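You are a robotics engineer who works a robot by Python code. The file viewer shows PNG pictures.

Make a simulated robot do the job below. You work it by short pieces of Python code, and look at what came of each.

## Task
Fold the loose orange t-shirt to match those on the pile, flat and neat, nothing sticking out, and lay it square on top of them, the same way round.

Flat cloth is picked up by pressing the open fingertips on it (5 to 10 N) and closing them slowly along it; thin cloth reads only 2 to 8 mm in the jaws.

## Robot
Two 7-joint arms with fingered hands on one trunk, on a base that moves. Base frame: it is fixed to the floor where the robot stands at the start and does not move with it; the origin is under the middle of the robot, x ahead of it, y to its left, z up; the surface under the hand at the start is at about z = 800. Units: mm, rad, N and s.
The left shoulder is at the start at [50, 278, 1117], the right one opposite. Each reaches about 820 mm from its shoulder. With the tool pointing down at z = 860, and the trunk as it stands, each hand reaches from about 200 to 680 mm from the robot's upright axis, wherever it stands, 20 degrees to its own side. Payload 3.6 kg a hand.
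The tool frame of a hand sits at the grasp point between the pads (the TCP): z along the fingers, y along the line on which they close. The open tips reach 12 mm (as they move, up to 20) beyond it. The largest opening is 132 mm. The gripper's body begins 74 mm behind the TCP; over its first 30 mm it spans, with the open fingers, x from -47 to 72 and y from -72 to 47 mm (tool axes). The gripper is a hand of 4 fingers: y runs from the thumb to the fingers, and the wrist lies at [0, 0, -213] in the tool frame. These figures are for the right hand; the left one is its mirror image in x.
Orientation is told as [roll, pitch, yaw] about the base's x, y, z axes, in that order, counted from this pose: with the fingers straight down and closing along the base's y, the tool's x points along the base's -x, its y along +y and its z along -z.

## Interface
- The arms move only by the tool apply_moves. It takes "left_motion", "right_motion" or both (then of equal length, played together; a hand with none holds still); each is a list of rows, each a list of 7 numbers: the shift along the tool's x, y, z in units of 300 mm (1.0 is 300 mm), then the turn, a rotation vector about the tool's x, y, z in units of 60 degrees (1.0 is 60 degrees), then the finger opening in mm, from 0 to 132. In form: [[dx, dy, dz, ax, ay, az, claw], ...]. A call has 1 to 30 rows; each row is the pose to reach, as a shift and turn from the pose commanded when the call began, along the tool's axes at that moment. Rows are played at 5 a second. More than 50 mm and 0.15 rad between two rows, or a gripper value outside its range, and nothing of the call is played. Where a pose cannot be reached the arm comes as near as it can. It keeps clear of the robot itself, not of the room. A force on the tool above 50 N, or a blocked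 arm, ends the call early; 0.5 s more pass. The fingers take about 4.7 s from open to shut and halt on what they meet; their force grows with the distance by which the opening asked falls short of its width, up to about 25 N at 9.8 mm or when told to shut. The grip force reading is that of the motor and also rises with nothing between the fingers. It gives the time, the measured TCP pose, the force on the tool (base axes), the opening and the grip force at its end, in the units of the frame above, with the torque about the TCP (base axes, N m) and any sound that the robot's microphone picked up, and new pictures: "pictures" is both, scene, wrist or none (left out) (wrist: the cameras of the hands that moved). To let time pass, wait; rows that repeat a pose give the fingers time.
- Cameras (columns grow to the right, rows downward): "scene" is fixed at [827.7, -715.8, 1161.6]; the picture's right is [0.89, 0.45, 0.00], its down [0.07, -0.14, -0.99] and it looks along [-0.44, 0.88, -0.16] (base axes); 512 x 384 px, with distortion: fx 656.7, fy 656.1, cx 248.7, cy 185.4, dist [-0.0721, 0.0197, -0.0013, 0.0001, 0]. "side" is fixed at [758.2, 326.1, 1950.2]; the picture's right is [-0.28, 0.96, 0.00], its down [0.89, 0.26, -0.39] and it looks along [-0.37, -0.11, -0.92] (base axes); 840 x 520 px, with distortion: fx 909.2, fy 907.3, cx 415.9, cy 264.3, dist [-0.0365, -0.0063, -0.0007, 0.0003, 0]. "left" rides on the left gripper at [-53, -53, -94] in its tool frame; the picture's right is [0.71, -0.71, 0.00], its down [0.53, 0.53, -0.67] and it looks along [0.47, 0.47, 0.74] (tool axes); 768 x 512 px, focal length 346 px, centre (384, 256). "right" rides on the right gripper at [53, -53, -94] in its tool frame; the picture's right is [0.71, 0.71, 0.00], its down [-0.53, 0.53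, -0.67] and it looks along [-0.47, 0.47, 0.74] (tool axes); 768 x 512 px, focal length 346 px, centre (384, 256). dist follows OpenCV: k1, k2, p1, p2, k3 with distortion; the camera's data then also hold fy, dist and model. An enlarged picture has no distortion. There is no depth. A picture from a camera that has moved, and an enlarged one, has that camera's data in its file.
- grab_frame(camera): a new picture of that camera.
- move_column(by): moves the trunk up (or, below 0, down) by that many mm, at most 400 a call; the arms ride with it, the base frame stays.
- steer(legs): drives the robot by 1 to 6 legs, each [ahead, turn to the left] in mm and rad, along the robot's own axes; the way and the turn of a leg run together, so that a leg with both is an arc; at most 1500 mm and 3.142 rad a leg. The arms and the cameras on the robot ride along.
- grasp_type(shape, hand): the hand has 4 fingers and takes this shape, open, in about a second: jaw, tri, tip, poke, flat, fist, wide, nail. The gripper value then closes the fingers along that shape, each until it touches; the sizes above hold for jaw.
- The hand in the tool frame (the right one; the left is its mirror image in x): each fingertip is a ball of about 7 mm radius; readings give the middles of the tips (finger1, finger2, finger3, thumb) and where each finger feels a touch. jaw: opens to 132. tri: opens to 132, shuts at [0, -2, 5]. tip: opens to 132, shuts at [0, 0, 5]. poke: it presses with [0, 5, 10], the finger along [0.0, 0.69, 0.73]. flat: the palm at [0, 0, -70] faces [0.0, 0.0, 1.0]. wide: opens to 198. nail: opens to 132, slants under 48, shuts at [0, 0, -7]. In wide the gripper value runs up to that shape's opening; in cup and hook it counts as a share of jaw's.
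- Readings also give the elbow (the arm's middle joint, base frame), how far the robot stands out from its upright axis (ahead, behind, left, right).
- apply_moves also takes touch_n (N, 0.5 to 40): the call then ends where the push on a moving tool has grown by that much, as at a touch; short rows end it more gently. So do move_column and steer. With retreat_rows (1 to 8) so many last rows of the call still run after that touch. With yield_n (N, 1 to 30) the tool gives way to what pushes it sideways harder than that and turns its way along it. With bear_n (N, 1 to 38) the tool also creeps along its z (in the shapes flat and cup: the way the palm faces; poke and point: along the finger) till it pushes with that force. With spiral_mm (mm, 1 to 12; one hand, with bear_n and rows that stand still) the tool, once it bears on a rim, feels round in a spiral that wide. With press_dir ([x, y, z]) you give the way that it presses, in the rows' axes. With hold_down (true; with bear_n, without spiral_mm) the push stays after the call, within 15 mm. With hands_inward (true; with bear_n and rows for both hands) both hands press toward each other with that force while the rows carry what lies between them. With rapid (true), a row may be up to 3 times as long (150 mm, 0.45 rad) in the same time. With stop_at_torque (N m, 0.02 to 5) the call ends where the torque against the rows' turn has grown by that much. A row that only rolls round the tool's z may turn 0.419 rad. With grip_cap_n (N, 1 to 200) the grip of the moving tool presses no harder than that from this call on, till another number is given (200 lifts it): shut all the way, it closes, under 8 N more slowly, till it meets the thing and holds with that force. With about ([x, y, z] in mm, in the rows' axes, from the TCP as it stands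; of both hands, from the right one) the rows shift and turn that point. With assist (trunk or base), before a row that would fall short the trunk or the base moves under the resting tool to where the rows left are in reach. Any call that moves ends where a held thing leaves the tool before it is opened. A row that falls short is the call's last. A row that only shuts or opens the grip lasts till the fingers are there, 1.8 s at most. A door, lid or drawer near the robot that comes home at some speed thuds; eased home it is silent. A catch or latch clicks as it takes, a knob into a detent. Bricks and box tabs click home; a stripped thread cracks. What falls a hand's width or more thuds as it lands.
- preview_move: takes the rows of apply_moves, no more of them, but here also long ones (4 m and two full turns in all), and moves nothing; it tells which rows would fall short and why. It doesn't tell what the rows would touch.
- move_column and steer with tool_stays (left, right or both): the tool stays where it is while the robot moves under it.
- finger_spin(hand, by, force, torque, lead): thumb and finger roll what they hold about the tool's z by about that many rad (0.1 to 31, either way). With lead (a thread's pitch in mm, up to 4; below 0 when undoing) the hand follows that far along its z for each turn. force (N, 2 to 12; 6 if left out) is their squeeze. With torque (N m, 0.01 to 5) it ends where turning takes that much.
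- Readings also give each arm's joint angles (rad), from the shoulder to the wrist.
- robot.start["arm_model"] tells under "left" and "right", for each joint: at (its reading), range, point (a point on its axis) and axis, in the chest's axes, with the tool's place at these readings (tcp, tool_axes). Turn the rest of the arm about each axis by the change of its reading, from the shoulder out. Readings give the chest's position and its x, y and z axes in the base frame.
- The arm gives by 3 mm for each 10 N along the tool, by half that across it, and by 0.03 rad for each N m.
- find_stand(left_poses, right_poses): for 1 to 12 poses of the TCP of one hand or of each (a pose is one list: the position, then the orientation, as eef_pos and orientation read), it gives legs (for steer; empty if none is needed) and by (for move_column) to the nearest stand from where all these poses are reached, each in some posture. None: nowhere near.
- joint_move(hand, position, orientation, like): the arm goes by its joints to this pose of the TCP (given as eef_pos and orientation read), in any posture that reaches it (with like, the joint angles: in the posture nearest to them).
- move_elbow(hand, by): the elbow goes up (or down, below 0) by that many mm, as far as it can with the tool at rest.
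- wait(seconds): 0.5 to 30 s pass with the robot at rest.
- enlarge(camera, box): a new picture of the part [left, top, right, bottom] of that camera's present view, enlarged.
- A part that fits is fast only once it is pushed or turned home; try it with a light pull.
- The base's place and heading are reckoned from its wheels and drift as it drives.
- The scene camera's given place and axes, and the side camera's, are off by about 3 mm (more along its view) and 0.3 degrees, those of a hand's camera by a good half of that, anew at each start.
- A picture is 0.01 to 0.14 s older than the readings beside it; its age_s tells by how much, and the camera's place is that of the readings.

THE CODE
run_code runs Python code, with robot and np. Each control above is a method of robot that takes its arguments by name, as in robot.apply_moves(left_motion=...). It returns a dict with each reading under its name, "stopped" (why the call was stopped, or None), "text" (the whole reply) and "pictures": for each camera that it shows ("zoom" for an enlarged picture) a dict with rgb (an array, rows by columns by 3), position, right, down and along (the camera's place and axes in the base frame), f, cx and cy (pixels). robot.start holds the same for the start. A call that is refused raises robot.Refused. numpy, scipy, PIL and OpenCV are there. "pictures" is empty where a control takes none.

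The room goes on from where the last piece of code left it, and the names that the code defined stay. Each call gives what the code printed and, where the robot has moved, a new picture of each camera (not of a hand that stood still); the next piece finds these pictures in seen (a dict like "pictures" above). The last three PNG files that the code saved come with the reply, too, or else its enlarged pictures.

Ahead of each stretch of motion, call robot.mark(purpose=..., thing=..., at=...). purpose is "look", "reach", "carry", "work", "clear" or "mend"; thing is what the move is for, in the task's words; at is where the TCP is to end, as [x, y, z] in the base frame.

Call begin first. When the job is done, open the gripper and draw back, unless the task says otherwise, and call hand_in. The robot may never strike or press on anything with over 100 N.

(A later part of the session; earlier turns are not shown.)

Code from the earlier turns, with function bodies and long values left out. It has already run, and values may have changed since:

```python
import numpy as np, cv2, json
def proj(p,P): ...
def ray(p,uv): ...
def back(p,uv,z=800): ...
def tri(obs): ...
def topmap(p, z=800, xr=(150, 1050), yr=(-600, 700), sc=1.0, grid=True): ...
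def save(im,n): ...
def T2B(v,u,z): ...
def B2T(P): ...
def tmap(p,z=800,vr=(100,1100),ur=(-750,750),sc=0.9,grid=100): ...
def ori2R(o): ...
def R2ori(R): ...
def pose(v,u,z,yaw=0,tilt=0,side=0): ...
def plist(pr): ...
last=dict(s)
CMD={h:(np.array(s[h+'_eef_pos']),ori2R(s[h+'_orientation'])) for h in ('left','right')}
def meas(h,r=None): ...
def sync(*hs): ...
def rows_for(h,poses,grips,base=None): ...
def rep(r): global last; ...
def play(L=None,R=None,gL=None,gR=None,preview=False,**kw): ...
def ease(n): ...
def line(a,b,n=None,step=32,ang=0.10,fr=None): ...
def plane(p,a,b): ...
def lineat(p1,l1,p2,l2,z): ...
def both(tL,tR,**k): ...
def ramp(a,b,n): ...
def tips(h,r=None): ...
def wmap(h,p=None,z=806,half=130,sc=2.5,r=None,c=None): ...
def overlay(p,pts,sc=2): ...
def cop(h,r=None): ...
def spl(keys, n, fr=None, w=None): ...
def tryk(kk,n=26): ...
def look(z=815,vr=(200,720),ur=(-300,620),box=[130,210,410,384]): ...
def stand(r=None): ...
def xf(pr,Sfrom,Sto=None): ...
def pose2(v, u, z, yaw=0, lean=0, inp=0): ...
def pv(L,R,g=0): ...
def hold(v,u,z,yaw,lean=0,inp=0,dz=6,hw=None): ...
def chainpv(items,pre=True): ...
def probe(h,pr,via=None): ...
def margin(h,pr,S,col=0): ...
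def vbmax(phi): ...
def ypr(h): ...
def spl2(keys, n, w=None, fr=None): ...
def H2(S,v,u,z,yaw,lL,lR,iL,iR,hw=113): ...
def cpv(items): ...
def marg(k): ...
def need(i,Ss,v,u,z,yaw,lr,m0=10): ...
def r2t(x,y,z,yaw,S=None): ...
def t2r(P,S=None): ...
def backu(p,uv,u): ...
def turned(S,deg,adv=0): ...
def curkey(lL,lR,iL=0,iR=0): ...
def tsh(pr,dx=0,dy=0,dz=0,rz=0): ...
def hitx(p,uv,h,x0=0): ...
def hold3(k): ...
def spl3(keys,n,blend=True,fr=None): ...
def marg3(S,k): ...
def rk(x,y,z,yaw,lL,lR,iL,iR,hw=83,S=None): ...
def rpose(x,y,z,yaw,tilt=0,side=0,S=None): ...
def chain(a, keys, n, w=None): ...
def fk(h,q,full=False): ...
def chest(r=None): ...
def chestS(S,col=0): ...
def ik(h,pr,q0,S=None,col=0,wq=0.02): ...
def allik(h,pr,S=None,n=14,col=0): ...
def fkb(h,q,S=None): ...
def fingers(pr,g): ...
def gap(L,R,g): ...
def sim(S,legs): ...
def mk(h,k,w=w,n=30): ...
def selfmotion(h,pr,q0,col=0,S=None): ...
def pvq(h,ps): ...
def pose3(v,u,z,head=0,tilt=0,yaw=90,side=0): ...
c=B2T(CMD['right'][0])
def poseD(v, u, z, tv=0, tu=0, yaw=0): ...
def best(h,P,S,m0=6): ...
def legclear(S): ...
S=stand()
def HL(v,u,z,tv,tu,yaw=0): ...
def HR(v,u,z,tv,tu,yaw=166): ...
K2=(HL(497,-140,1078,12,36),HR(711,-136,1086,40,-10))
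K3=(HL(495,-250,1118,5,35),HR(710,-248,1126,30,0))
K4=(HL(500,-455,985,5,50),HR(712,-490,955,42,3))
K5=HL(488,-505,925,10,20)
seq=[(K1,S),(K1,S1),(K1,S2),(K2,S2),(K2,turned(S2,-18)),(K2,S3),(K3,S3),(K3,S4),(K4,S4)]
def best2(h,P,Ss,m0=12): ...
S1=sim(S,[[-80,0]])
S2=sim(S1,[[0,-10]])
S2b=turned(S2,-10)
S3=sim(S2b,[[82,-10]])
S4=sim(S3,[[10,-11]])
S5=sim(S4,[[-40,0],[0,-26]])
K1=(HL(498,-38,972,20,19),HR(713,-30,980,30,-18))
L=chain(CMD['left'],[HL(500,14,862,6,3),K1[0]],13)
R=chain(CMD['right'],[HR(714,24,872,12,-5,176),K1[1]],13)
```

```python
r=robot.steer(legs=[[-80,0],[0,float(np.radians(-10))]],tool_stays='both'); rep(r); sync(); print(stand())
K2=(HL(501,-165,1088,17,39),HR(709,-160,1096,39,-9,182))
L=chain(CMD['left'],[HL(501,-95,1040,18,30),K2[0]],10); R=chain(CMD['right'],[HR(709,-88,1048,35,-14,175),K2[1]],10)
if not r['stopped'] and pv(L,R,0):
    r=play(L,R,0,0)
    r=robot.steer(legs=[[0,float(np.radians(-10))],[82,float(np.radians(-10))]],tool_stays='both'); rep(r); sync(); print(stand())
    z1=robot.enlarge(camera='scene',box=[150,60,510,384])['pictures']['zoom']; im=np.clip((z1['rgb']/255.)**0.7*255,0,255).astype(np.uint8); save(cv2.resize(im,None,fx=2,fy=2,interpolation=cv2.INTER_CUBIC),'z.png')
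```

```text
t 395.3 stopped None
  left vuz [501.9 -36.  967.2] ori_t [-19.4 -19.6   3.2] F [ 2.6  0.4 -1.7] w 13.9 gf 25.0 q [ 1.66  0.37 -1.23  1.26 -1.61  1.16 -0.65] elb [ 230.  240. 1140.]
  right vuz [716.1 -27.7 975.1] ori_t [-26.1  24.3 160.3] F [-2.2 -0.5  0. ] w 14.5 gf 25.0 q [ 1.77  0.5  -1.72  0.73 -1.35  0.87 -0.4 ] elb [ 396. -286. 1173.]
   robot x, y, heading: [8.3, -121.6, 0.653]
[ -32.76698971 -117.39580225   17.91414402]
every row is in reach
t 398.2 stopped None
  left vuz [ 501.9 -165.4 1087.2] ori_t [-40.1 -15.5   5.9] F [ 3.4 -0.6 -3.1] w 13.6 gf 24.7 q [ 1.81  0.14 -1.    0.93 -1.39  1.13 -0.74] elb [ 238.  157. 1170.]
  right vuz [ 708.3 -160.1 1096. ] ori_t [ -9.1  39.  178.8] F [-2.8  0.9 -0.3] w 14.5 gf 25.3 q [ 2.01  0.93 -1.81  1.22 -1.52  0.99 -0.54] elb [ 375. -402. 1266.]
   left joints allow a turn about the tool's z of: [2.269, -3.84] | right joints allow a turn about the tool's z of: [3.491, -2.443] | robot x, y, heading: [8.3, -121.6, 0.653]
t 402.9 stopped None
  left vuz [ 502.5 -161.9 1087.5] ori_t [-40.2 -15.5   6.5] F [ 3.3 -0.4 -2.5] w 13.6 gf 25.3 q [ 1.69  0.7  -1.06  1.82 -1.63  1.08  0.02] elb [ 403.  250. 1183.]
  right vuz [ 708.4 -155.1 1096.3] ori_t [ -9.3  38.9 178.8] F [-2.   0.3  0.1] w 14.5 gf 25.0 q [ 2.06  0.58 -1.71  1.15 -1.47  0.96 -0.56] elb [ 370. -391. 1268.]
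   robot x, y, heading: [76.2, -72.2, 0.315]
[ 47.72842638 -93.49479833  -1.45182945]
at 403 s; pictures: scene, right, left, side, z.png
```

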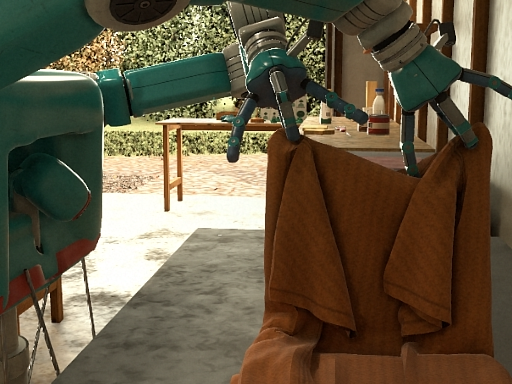

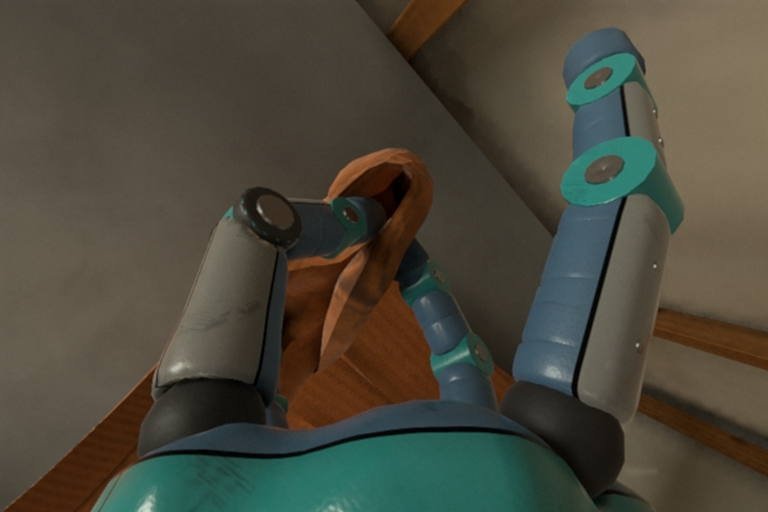

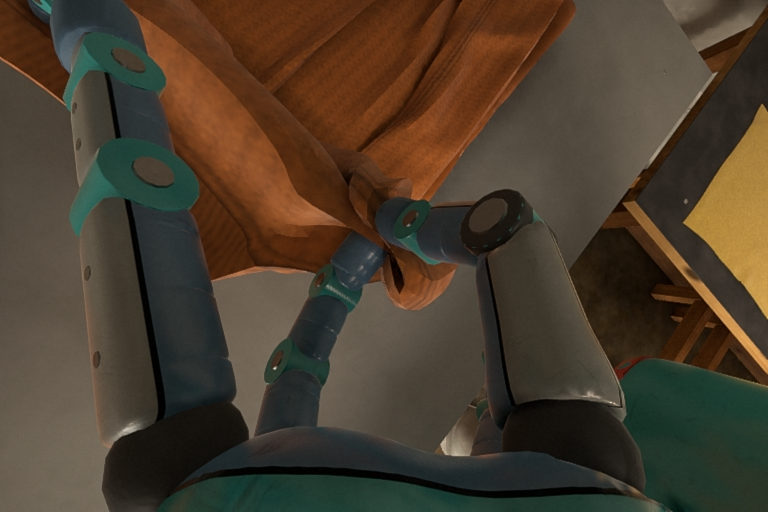

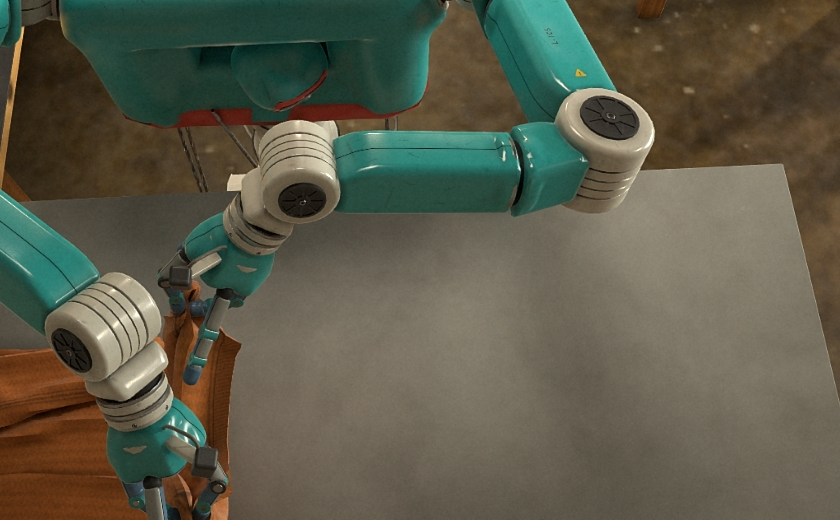

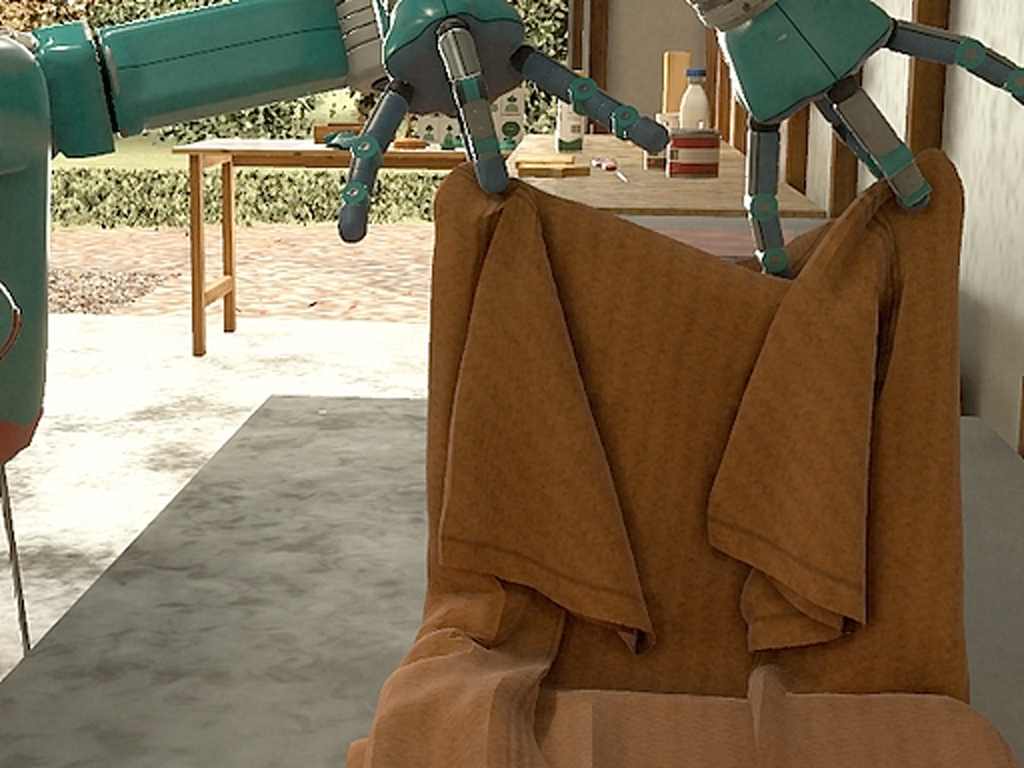

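```python
print(B2T(tips('left')).round(1))
zs=robot.enlarge(camera='side',box=[150,320,250,400])['pictures']['zoom']; zc=robot.enlarge(camera='scene',box=[320,85,400,145])['pictures']['zoom']
P=tips('left')
a=overlay(zs,P,sc=1); b=overlay(zc,P,sc=1); print(a.shape,b.shape)
c=np.zeros((520,840+512,3),np.uint8); c[:,:840]=a; c[:384,840:]=b; save(c,'a.png')
save(tmap(seen['left'],z=858,vr=(400,760),ur=(-660,-180),sc=1.8,grid=50),'b.png')
```

```text
[[ 584.4 -153.3 1110.1]
 [ 503.  -158.2 1082.9]
 [ 430.9 -172.5 1064.3]
 [ 502.5 -169.  1091.2]]
(519, 840, 3) (384, 512, 3)
Traceback (most recent call last):
  File "code135", line 5, in <module>
    c=np.zeros((520,840+512,3),np.uint8); c[:,:840]=a; c[:384,840:]=b; save(c,'a.png')
                                          ~^^^^^^^^
ValueError: could not broadcast input array from shape (519,840,3) into shape (520,840,3)
at 404 s; pictures: 452_zoom.png, 453_zoom.png
```

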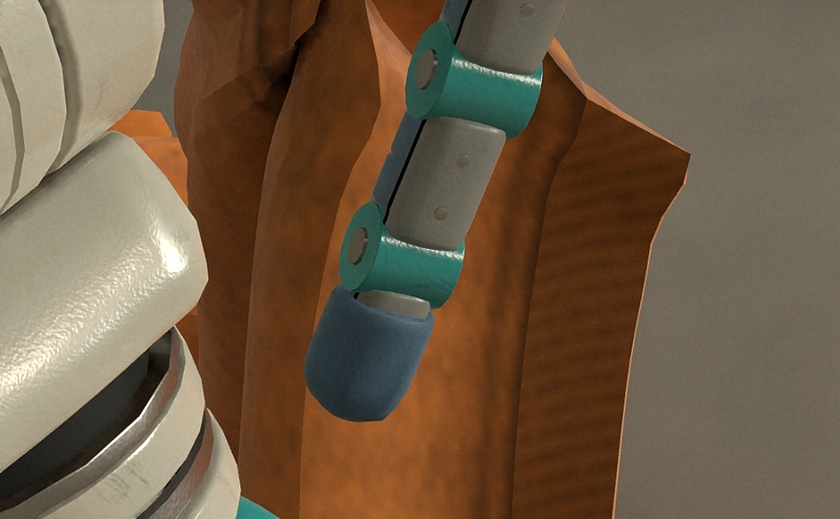

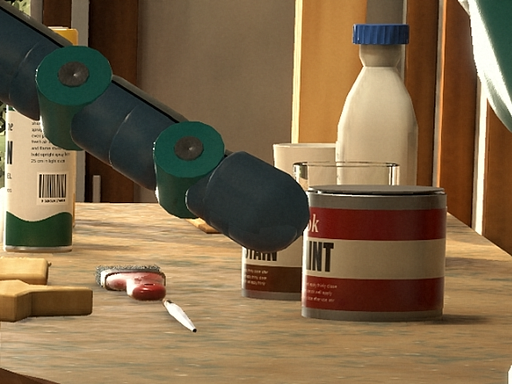

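```python
X,e=tri([(zs,np.array([358,378.])),(zc,np.array([272,214.]))]); print(B2T(X).round(1),e,B2T(P[0]).round(1))
pl=robot.grab_frame(camera='left')['pictures']['left']
save(tmap(pl,z=858,vr=(400,760),ur=(-660,-180),sc=1.8,grid=50),'b.png')
psn=robot.grab_frame(camera='side')['pictures']['side']; save(tmap(psn,z=855,vr=(400,760),ur=(-660,-180),sc=1.8,grid=50),'a.png')
```

```text
[ 577.6 -145.6 1116.6] [array([-0.1, -1.8]), array([1.3, 0.4])] [ 584.4 -153.3 1110.1]
at 404 s; pictures: b.png, a.png
```

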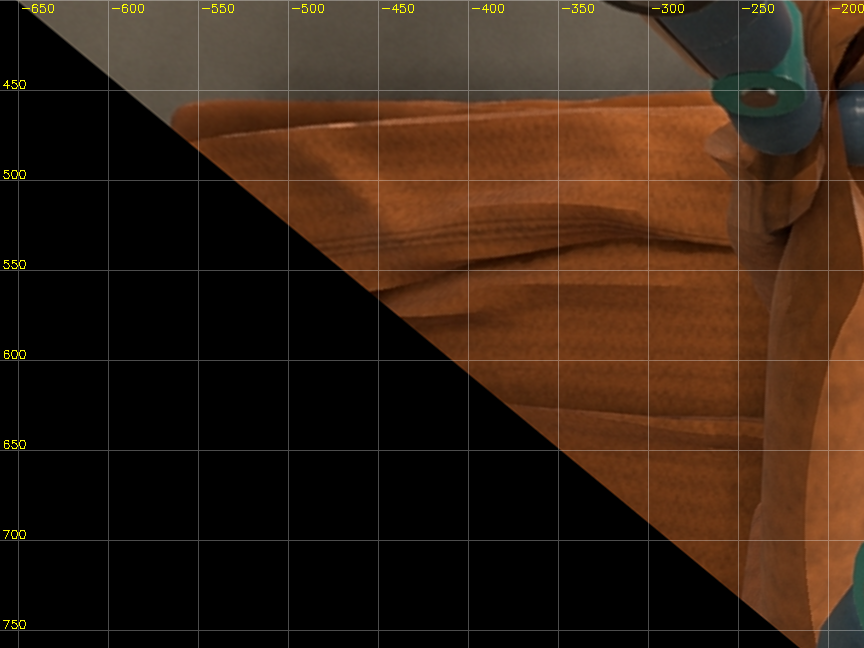

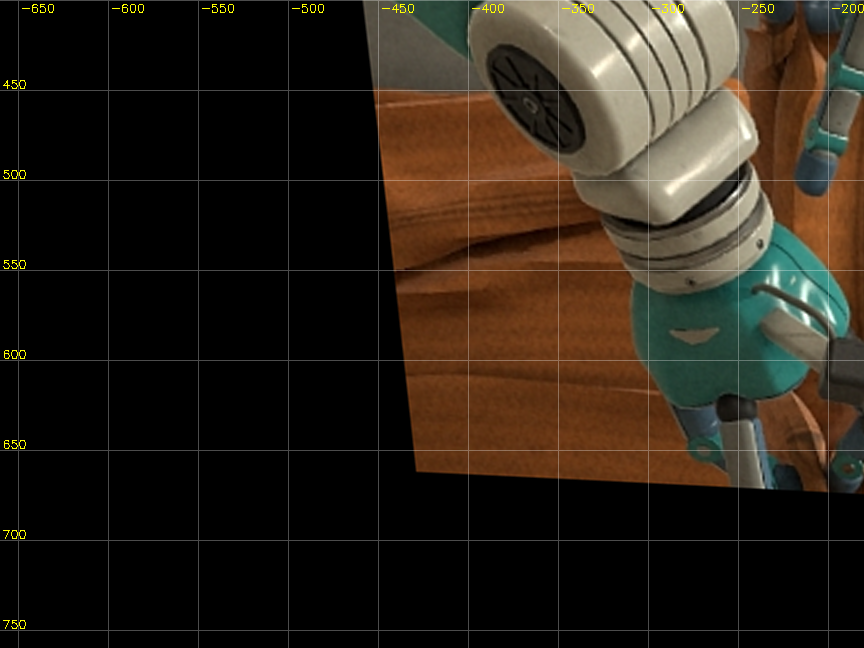

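```python
S=stand(); S4=sim(S,[[7,-14.5]])
print(best2('left',(493,-322,1080),(S,S4)),best2('right',(704,-322,1088),(S,S4)))
print(best2('left',(494,-475,955),(S4,)),best2('right',(704,-506,942),(S4,)))
K3=(HL(497,-250,1116,10,36),HR(705,-248,1124,34,-4,180)); K3b=(HL(494,-322,1080,8,38),HR(703,-322,1088,35,0,178))
L=chain(CMD['left'],[K3[0],K3b[0]],12); R=chain(CMD['right'],[K3[1],K3b[1]],12)
print(gap(L,R,[0]*12))
K4=(HL(494,-475,955,10,52),HR(704,-506,942,28,8,172))
pv(L+[xf(K3b[0],S4,S),xf(HL(492,-400,1022,9,45),S4,S),xf(K4[0],S4,S)],R+[xf(K3b[1],S4,S),xf(HR(703,-405,1028,32,4,175),S4,S),xf(K4[1],S4,S)],0)
```

```text
end [ 56. -84. -16.] min corner u [-362. -300.] min v -244.0 rod margin 4
(8, 36) (32, 0)
(5, 60) (29, 6)
[55, 55, 56, 57, 58, 58, 59, 59, 59, 59, 59, 59]
every row is in reach
at 404 s; pictures: scene, side
```

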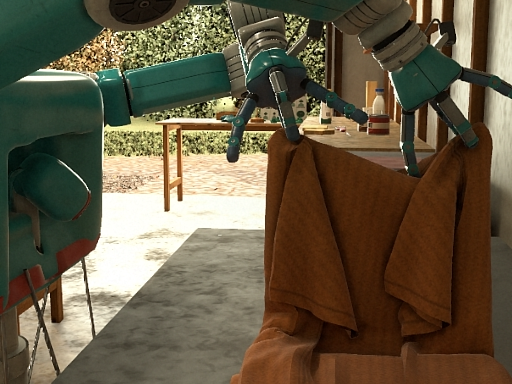

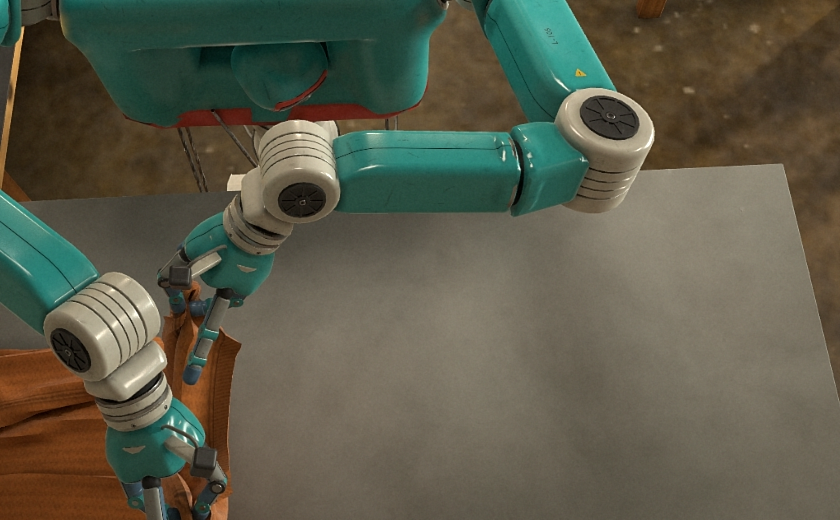

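```python
K3b=(HL(494,-322,1090,8,38),HR(703,-322,1098,35,0,178))
L=chain(CMD['left'],[K3[0],K3b[0]],12); R=chain(CMD['right'],[K3[1],K3b[1]],12)
if pv(L,R,0):
    r=play(L,R,0,0)
    r=robot.steer(legs=[[7,float(np.radians(-14.5))]],tool_stays='both'); rep(r); sync(); print(stand())
    z1=robot.enlarge(camera='side',box=[0,300,280,520])['pictures']['zoom']; save(np.clip((z1['rgb']/255.)**0.7*255,0,255).astype(np.uint8),'z.png')
```

```text
every row is in reach
t 407.0 stopped None
  left vuz [ 494.5 -322.7 1089.6] ori_t [-38.1  -7.5   2.5] F [ 2.9 -0.5 -2.5] w 13.6 gf 24.7 q [ 1.87  0.18 -1.08  1.17 -1.49  1.12 -0.14] elb [ 395.   81. 1192.]
  right vuz [ 702.4 -322.6 1098. ] ori_t [ -1.4  34.8 177.3] F [-1.8  0.3  0. ] w 14.5 gf 24.5 q [ 2.03  0.9  -1.74  1.3  -1.47  1.08 -0.71] elb [ 343. -488. 1273.]
   left joints allow a turn about the tool's z of: [2.793, -3.142] | right joints allow a turn about the tool's z of: [4.014, -2.269] | robot x, y, heading: [76.2, -72.2, 0.315]
t 410.1 stopped None
  left vuz [ 491.  -322.4 1089. ] ori_t [-38.   -7.2   2.4] F [ 2.7 -1.  -2. ] w 13.6 gf 24.9 q [ 1.8   0.49 -1.13  1.51 -1.59  1.12  0.18] elb [ 474.   91. 1199.]
  right vuz [ 698.7 -323.1 1097.6] ori_t [ -1.2  34.9 177.5] F [-1.8  0.4 -0.1] w 14.5 gf 24.5 q [ 2.    0.48 -1.63  0.87 -1.36  1.08 -0.99] elb [ 308. -429. 1246.]
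   robot x, y, heading: [82.1, -57.7, 0.062]
[ 58.13021064 -81.79595718 -15.94766167]
at 410 s; pictures: scene, right, left, side, z.png
```

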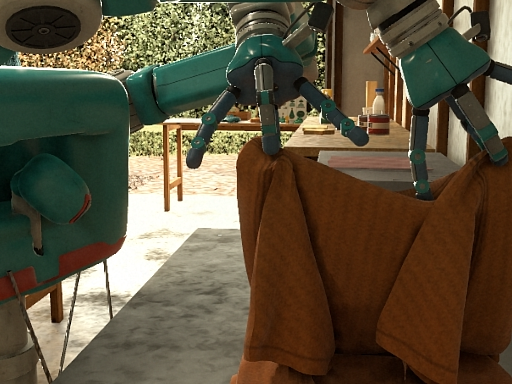

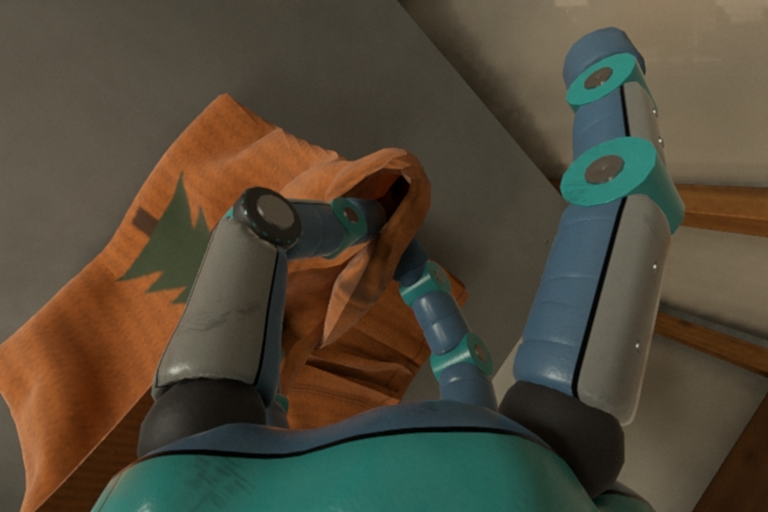

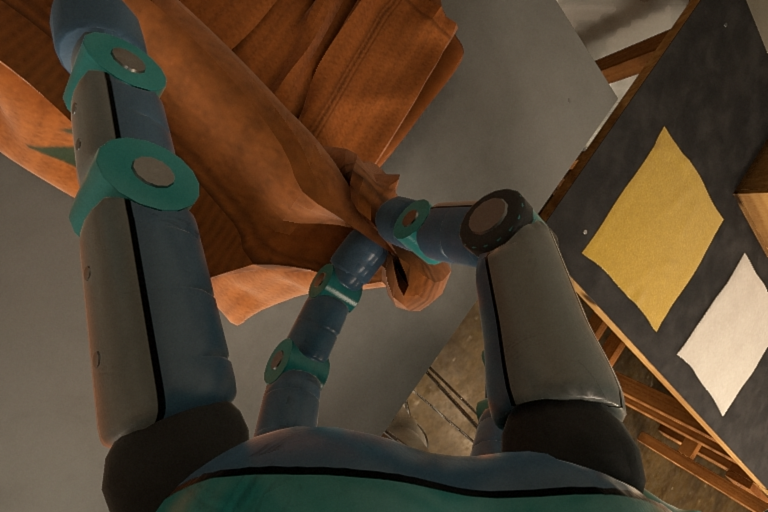

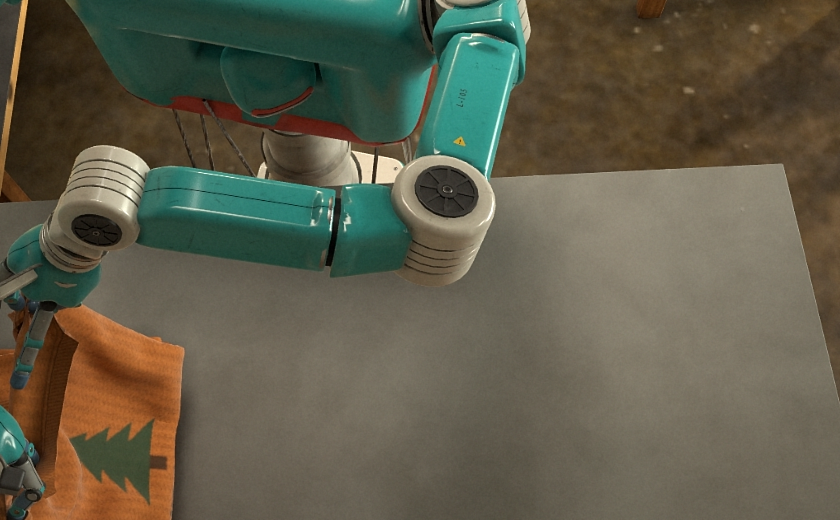

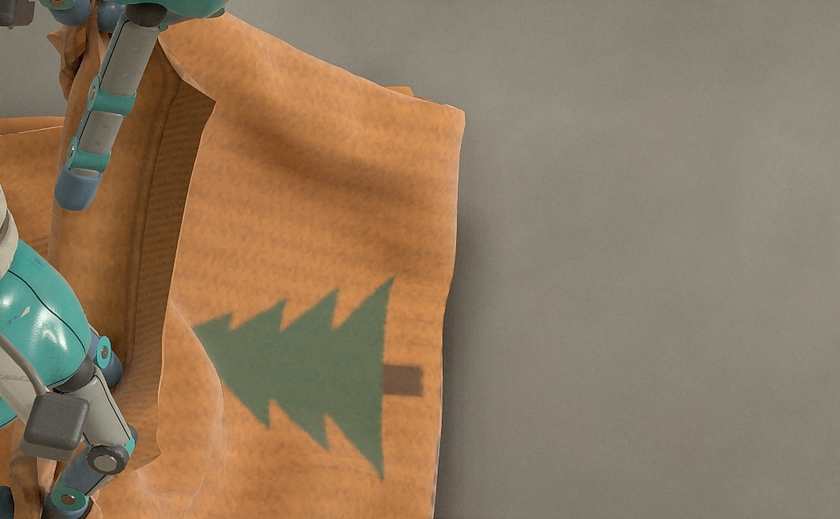

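```python
L=chain(CMD['left'],[HL(494,-372,1054,8,42),HL(495,-432,1020,9,49),HL(496,-466,996,10,53),HL(496,-481,968,10,55)],15,w=[62,70,55,45])
R=chain(CMD['right'],[HR(702,-375,1062,33,2,176),HR(703,-440,1030,31,4,174),HR(704,-487,992,29,6,172),HR(704,-508,950,27,6,172)],15,w=[62,70,55,45])
if pv(L,R,0):
    r=play(L,R,0,0)
    z1=robot.enlarge(camera='side',box=[0,300,280,520])['pictures']['zoom']; save(np.clip((z1['rgb']/255.)**0.7*255,0,255).astype(np.uint8),'z.png')
```

```text
every row is in reach
t 416.0 stopped None
  left vuz [ 495.9 -480.9  967.5] ori_t [-55.5  -8.6   4.5] F [ 3.5 -1.2 -2.7] w 13.3 gf 25.0 q [ 1.62  0.02 -1.25  1.   -1.9   0.6   0.12] elb [ 429.  -19. 1096.]
  right vuz [ 702.9 -507.6  950.2] ori_t [  2.3  27.6 172.5] F [-1.7  0.7  0.5] w 14.5 gf 24.7 q [ 1.69  0.54 -1.65  0.58 -1.36  1.03 -1.31] elb [ 316. -479. 1154.]
   left joints allow a turn about the tool's z of: [3.142, -2.269] | right joints allow a turn about the tool's z of: [4.363, -1.571] | robot x, y, heading: [82.1, -57.7, 0.062]
at 416 s; pictures: scene, right, left, side, z.png
```

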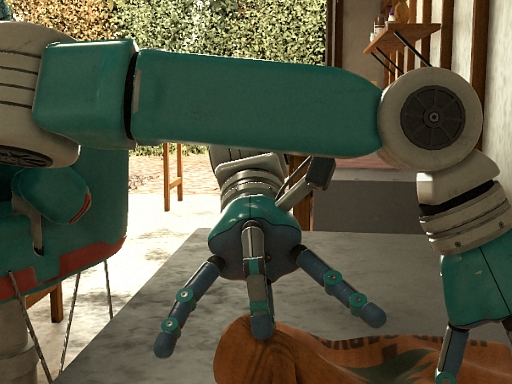

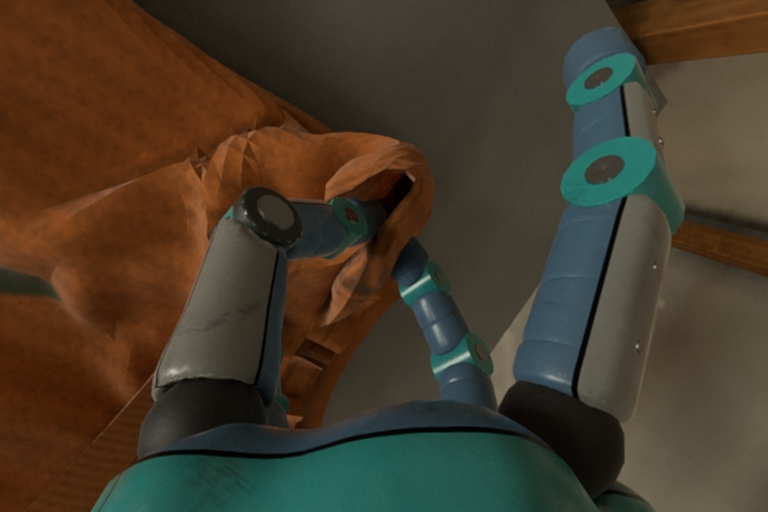

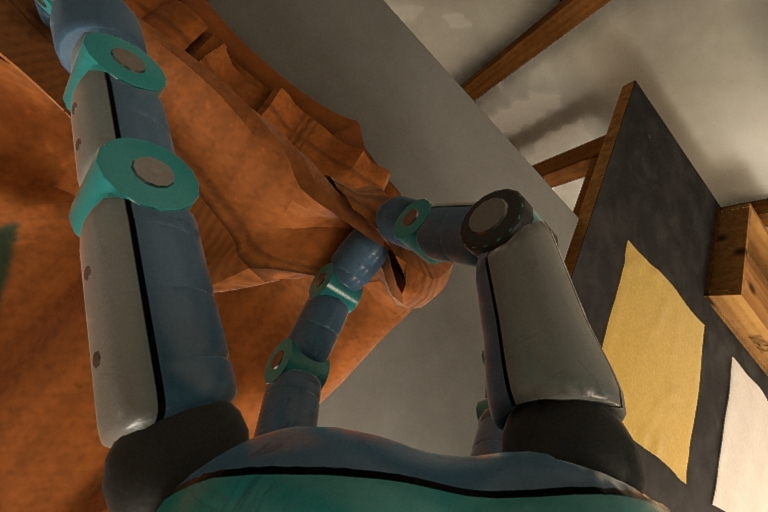

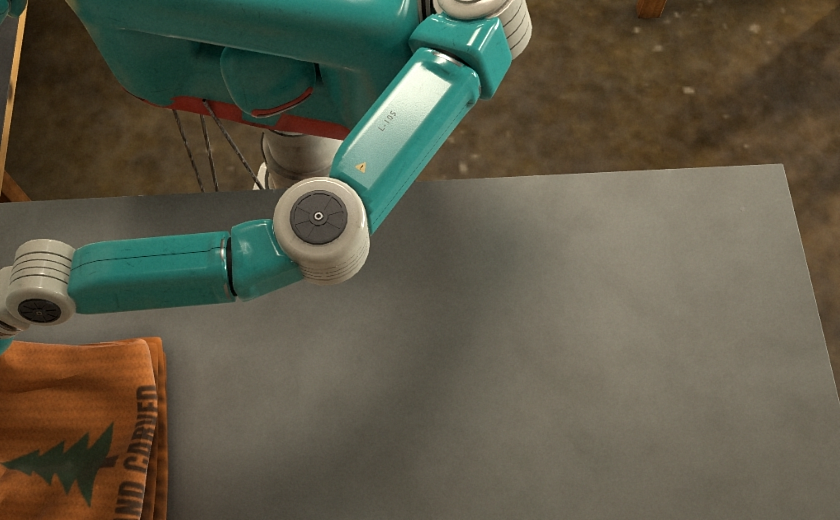

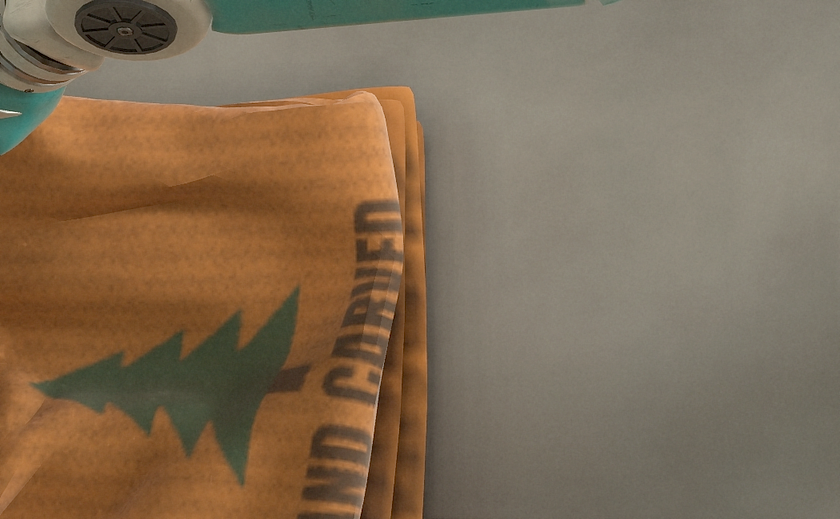

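```python
R1=HR(704,-512,940,27,6,172)
R=line(CMD['right'],R1,2)+line(R1,HR(704,-520,940,27,6,172),fr=np.arange(1,8)/7)+chain(HR(704,-520,940,27,6,172),[HR(700,-545,975,27,8,174),HR(690,-560,1040,26,10,178)],9)
gR=[0,0]+[20,28,36,44,52,58,62]+[64]*9
if pv(None,R,60):
    robot.mark(purpose='clear',thing='far shoulder of the orange t-shirt',at=[float(x) for x in R[-1][0]])
    r=play(None,R,None,gR,pictures='wrist')
    pl=robot.grab_frame(camera='left')['pictures']['left']; save(pl['rgb'],'b.png')
    save(tmap(r['pictures']['right'],z=885,vr=(400,790),ur=(-660,-200),sc=1.8,grid=50),'a.png')
```

```text
every row is in reach
t 420.1 stopped None
  left vuz [ 495.8 -481.2  968.4] ori_t [-55.5  -8.6   4.5] F [ 2.4 -1.  -2.2] w 13.3 gf 24.6 q [ 1.62  0.02 -1.25  1.   -1.9   0.6   0.12] elb [ 429.  -20. 1097.]
  right vuz [ 689.8 -559.9 1040.3] ori_t [   9.7   26.  -179.6] F [-0.1  0.5 -0.3] w 63.2 gf 0.1 q [ 1.79  0.52 -1.61  0.32 -1.34  1.22 -1.64] elb [ 317. -462. 1186.]
   right joints allow a turn about the tool's z of: [4.538, -1.396] | robot x, y, heading: [82.1, -57.7, 0.062]
at 420 s; pictures: scene, right, side, b.png, a.png
```

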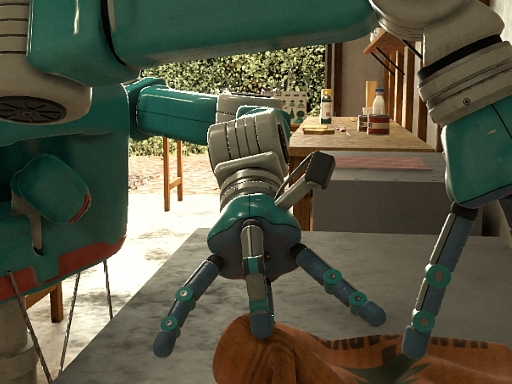

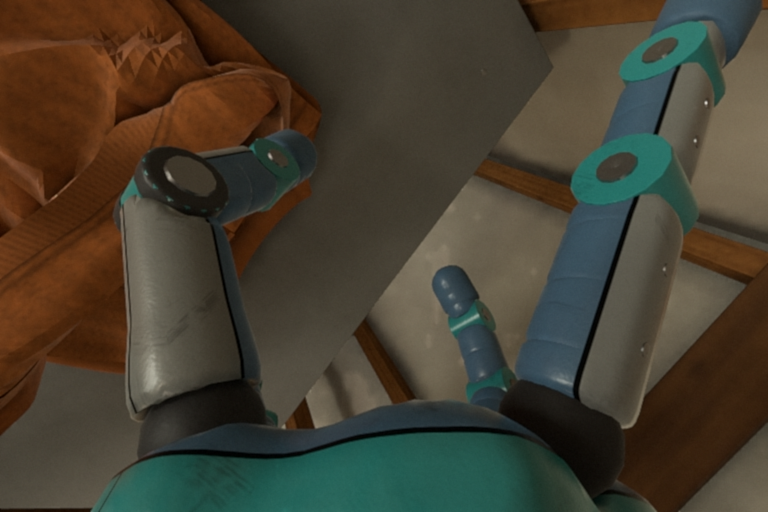

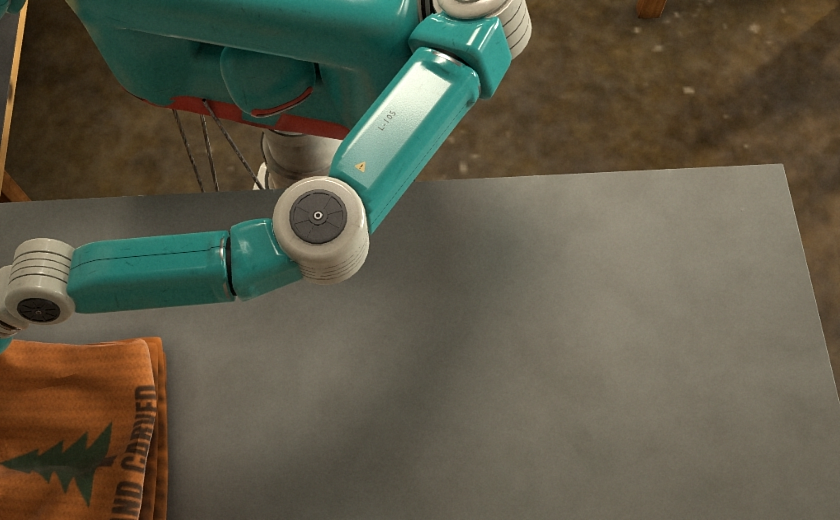

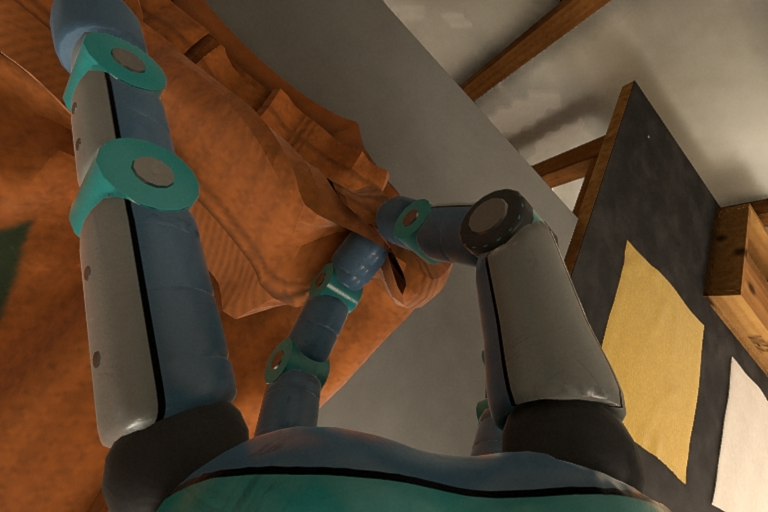

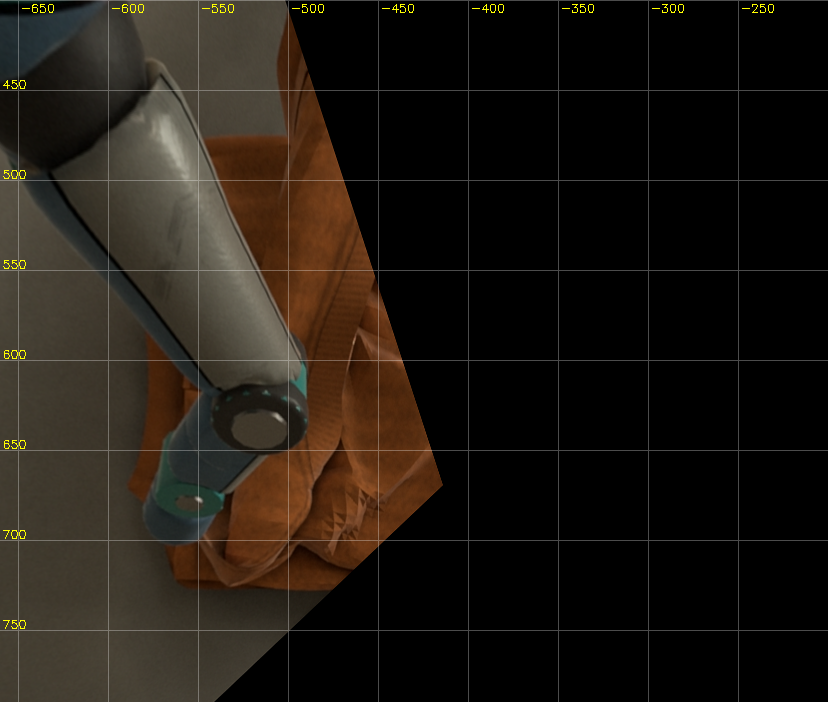

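```python
import inspect
print(stand())
print(CMD)
a=robot.grab_frame(camera='left'); b=robot.grab_frame(camera='right'); c=robot.grab_frame(camera='side')
from PIL import Image
Image.fromarray(a['pictures']['left']['rgb']).save('l.png')
Image.fromarray(b['pictures']['right']['rgb']).save('r.png')
Image.fromarray(c['pictures']['side']['rgb']).save('s.png')
print(a['text'])
```

```text
[ 58.13021064 -81.79595718 -15.94766167]
{'left': (array([ 628.11127887, -287.84235504,  968.        ]), array([[-0.90357373, -0.11893416,  0.41159347],
       [-0.40200964,  0.56752619, -0.71854177],
       [-0.14813091, -0.81472001, -0.56061443]])), 'right': (array([ 837.35447002, -297.55250214, 1040.        ]), array([[ 0.84421289,  0.26292032,  0.46709475],
       [ 0.30364501, -0.95270275, -0.01253732],
       [ 0.44170613,  0.15241516, -0.88411838]]))}
taken
at 420 s; pictures: l.png, r.png, s.png
```

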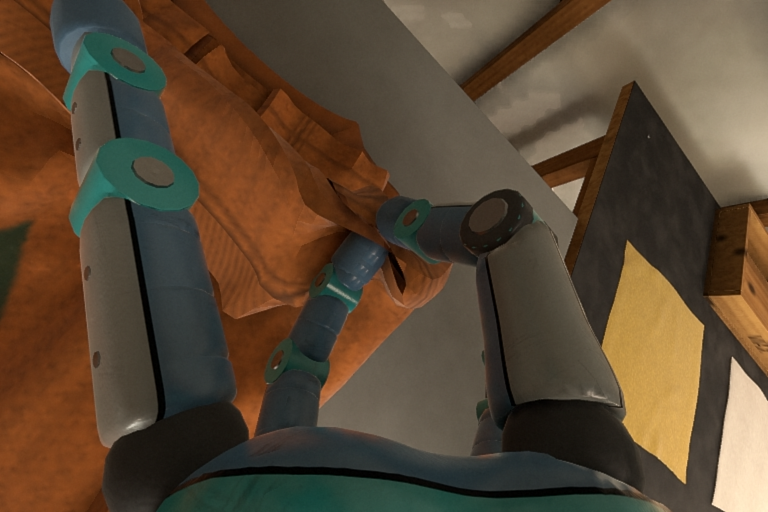

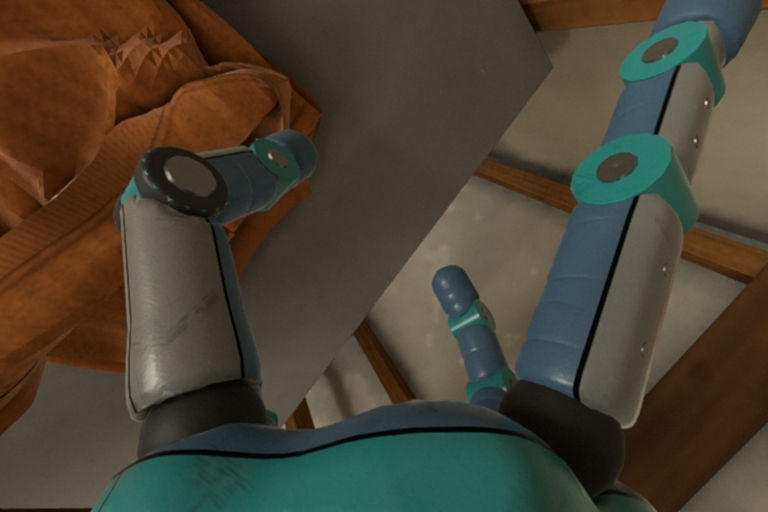

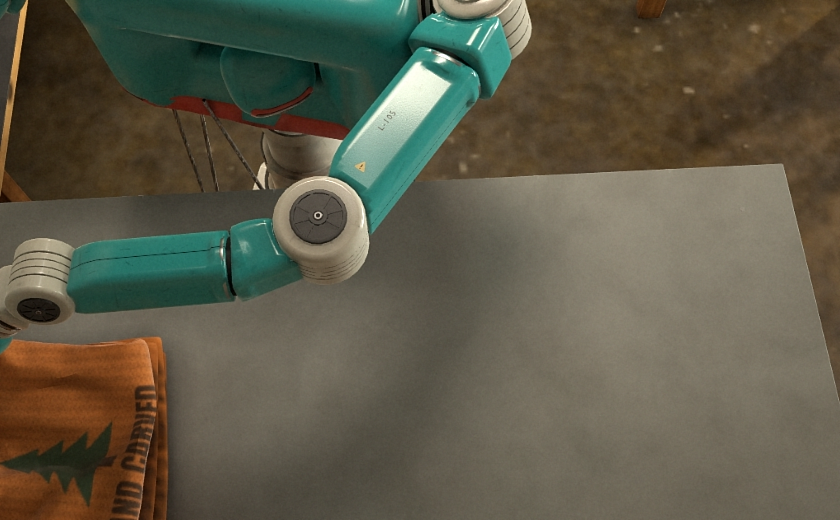

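```python
pl=a['pictures']['left']; pr_=b['pictures']['right']
def A(x): return np.array(x)
m1=tmap(pl,z=890,vr=(400,800),ur=(-700,-230),sc=2.0,grid=50)
m2=tmap(pr_,z=890,vr=(400,800),ur=(-700,-230),sc=2.0,grid=50)
print(type(m1))
save(m1,'m1.png'); save(m2,'m2.png')
print(tips('left')); print(tips('right'))
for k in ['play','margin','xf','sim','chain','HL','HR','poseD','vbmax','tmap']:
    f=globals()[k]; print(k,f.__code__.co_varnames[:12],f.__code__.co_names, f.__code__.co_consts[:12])
```

```text
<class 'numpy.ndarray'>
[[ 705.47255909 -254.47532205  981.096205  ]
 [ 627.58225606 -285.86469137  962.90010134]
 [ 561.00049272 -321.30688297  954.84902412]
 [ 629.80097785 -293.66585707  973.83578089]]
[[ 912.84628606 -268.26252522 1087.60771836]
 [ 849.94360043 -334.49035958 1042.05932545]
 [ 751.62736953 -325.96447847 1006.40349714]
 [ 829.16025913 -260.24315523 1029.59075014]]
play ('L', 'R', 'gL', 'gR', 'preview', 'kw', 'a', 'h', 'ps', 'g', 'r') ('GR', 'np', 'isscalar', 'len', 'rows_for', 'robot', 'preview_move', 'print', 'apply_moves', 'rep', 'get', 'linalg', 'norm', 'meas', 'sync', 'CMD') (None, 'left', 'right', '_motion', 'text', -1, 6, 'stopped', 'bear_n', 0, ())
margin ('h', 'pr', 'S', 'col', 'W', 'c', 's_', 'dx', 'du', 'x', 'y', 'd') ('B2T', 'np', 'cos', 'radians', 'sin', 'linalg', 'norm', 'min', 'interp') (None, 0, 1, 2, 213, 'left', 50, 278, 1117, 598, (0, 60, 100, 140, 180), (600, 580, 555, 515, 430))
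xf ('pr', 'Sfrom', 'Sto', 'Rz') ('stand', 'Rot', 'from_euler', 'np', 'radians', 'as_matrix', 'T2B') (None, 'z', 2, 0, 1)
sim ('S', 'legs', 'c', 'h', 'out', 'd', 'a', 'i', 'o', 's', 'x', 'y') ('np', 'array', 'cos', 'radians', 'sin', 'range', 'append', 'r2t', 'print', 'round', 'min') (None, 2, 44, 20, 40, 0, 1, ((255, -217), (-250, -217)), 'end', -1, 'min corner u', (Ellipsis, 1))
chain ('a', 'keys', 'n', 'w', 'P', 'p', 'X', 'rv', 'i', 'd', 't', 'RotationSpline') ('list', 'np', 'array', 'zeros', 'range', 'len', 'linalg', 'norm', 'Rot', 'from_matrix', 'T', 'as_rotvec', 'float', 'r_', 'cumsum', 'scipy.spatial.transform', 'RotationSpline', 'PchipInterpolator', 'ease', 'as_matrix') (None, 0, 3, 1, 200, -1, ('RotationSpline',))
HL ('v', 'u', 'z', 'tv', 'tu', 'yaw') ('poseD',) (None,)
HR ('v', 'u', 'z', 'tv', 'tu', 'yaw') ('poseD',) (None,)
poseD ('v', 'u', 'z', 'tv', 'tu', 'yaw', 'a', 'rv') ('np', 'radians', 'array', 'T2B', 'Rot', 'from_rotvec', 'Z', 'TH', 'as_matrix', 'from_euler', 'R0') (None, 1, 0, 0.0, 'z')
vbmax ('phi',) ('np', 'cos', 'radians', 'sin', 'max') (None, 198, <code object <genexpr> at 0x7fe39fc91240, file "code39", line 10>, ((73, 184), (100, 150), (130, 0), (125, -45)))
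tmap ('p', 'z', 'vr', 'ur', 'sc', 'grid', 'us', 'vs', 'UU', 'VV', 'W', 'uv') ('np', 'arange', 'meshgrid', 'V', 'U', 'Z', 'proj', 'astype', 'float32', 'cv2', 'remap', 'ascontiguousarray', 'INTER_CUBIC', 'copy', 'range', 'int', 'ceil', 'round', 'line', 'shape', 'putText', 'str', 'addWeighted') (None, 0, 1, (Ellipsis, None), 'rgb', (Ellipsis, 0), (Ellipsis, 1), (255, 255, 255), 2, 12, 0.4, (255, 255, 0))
at 420 s; pictures: m1.png, m2.png
```

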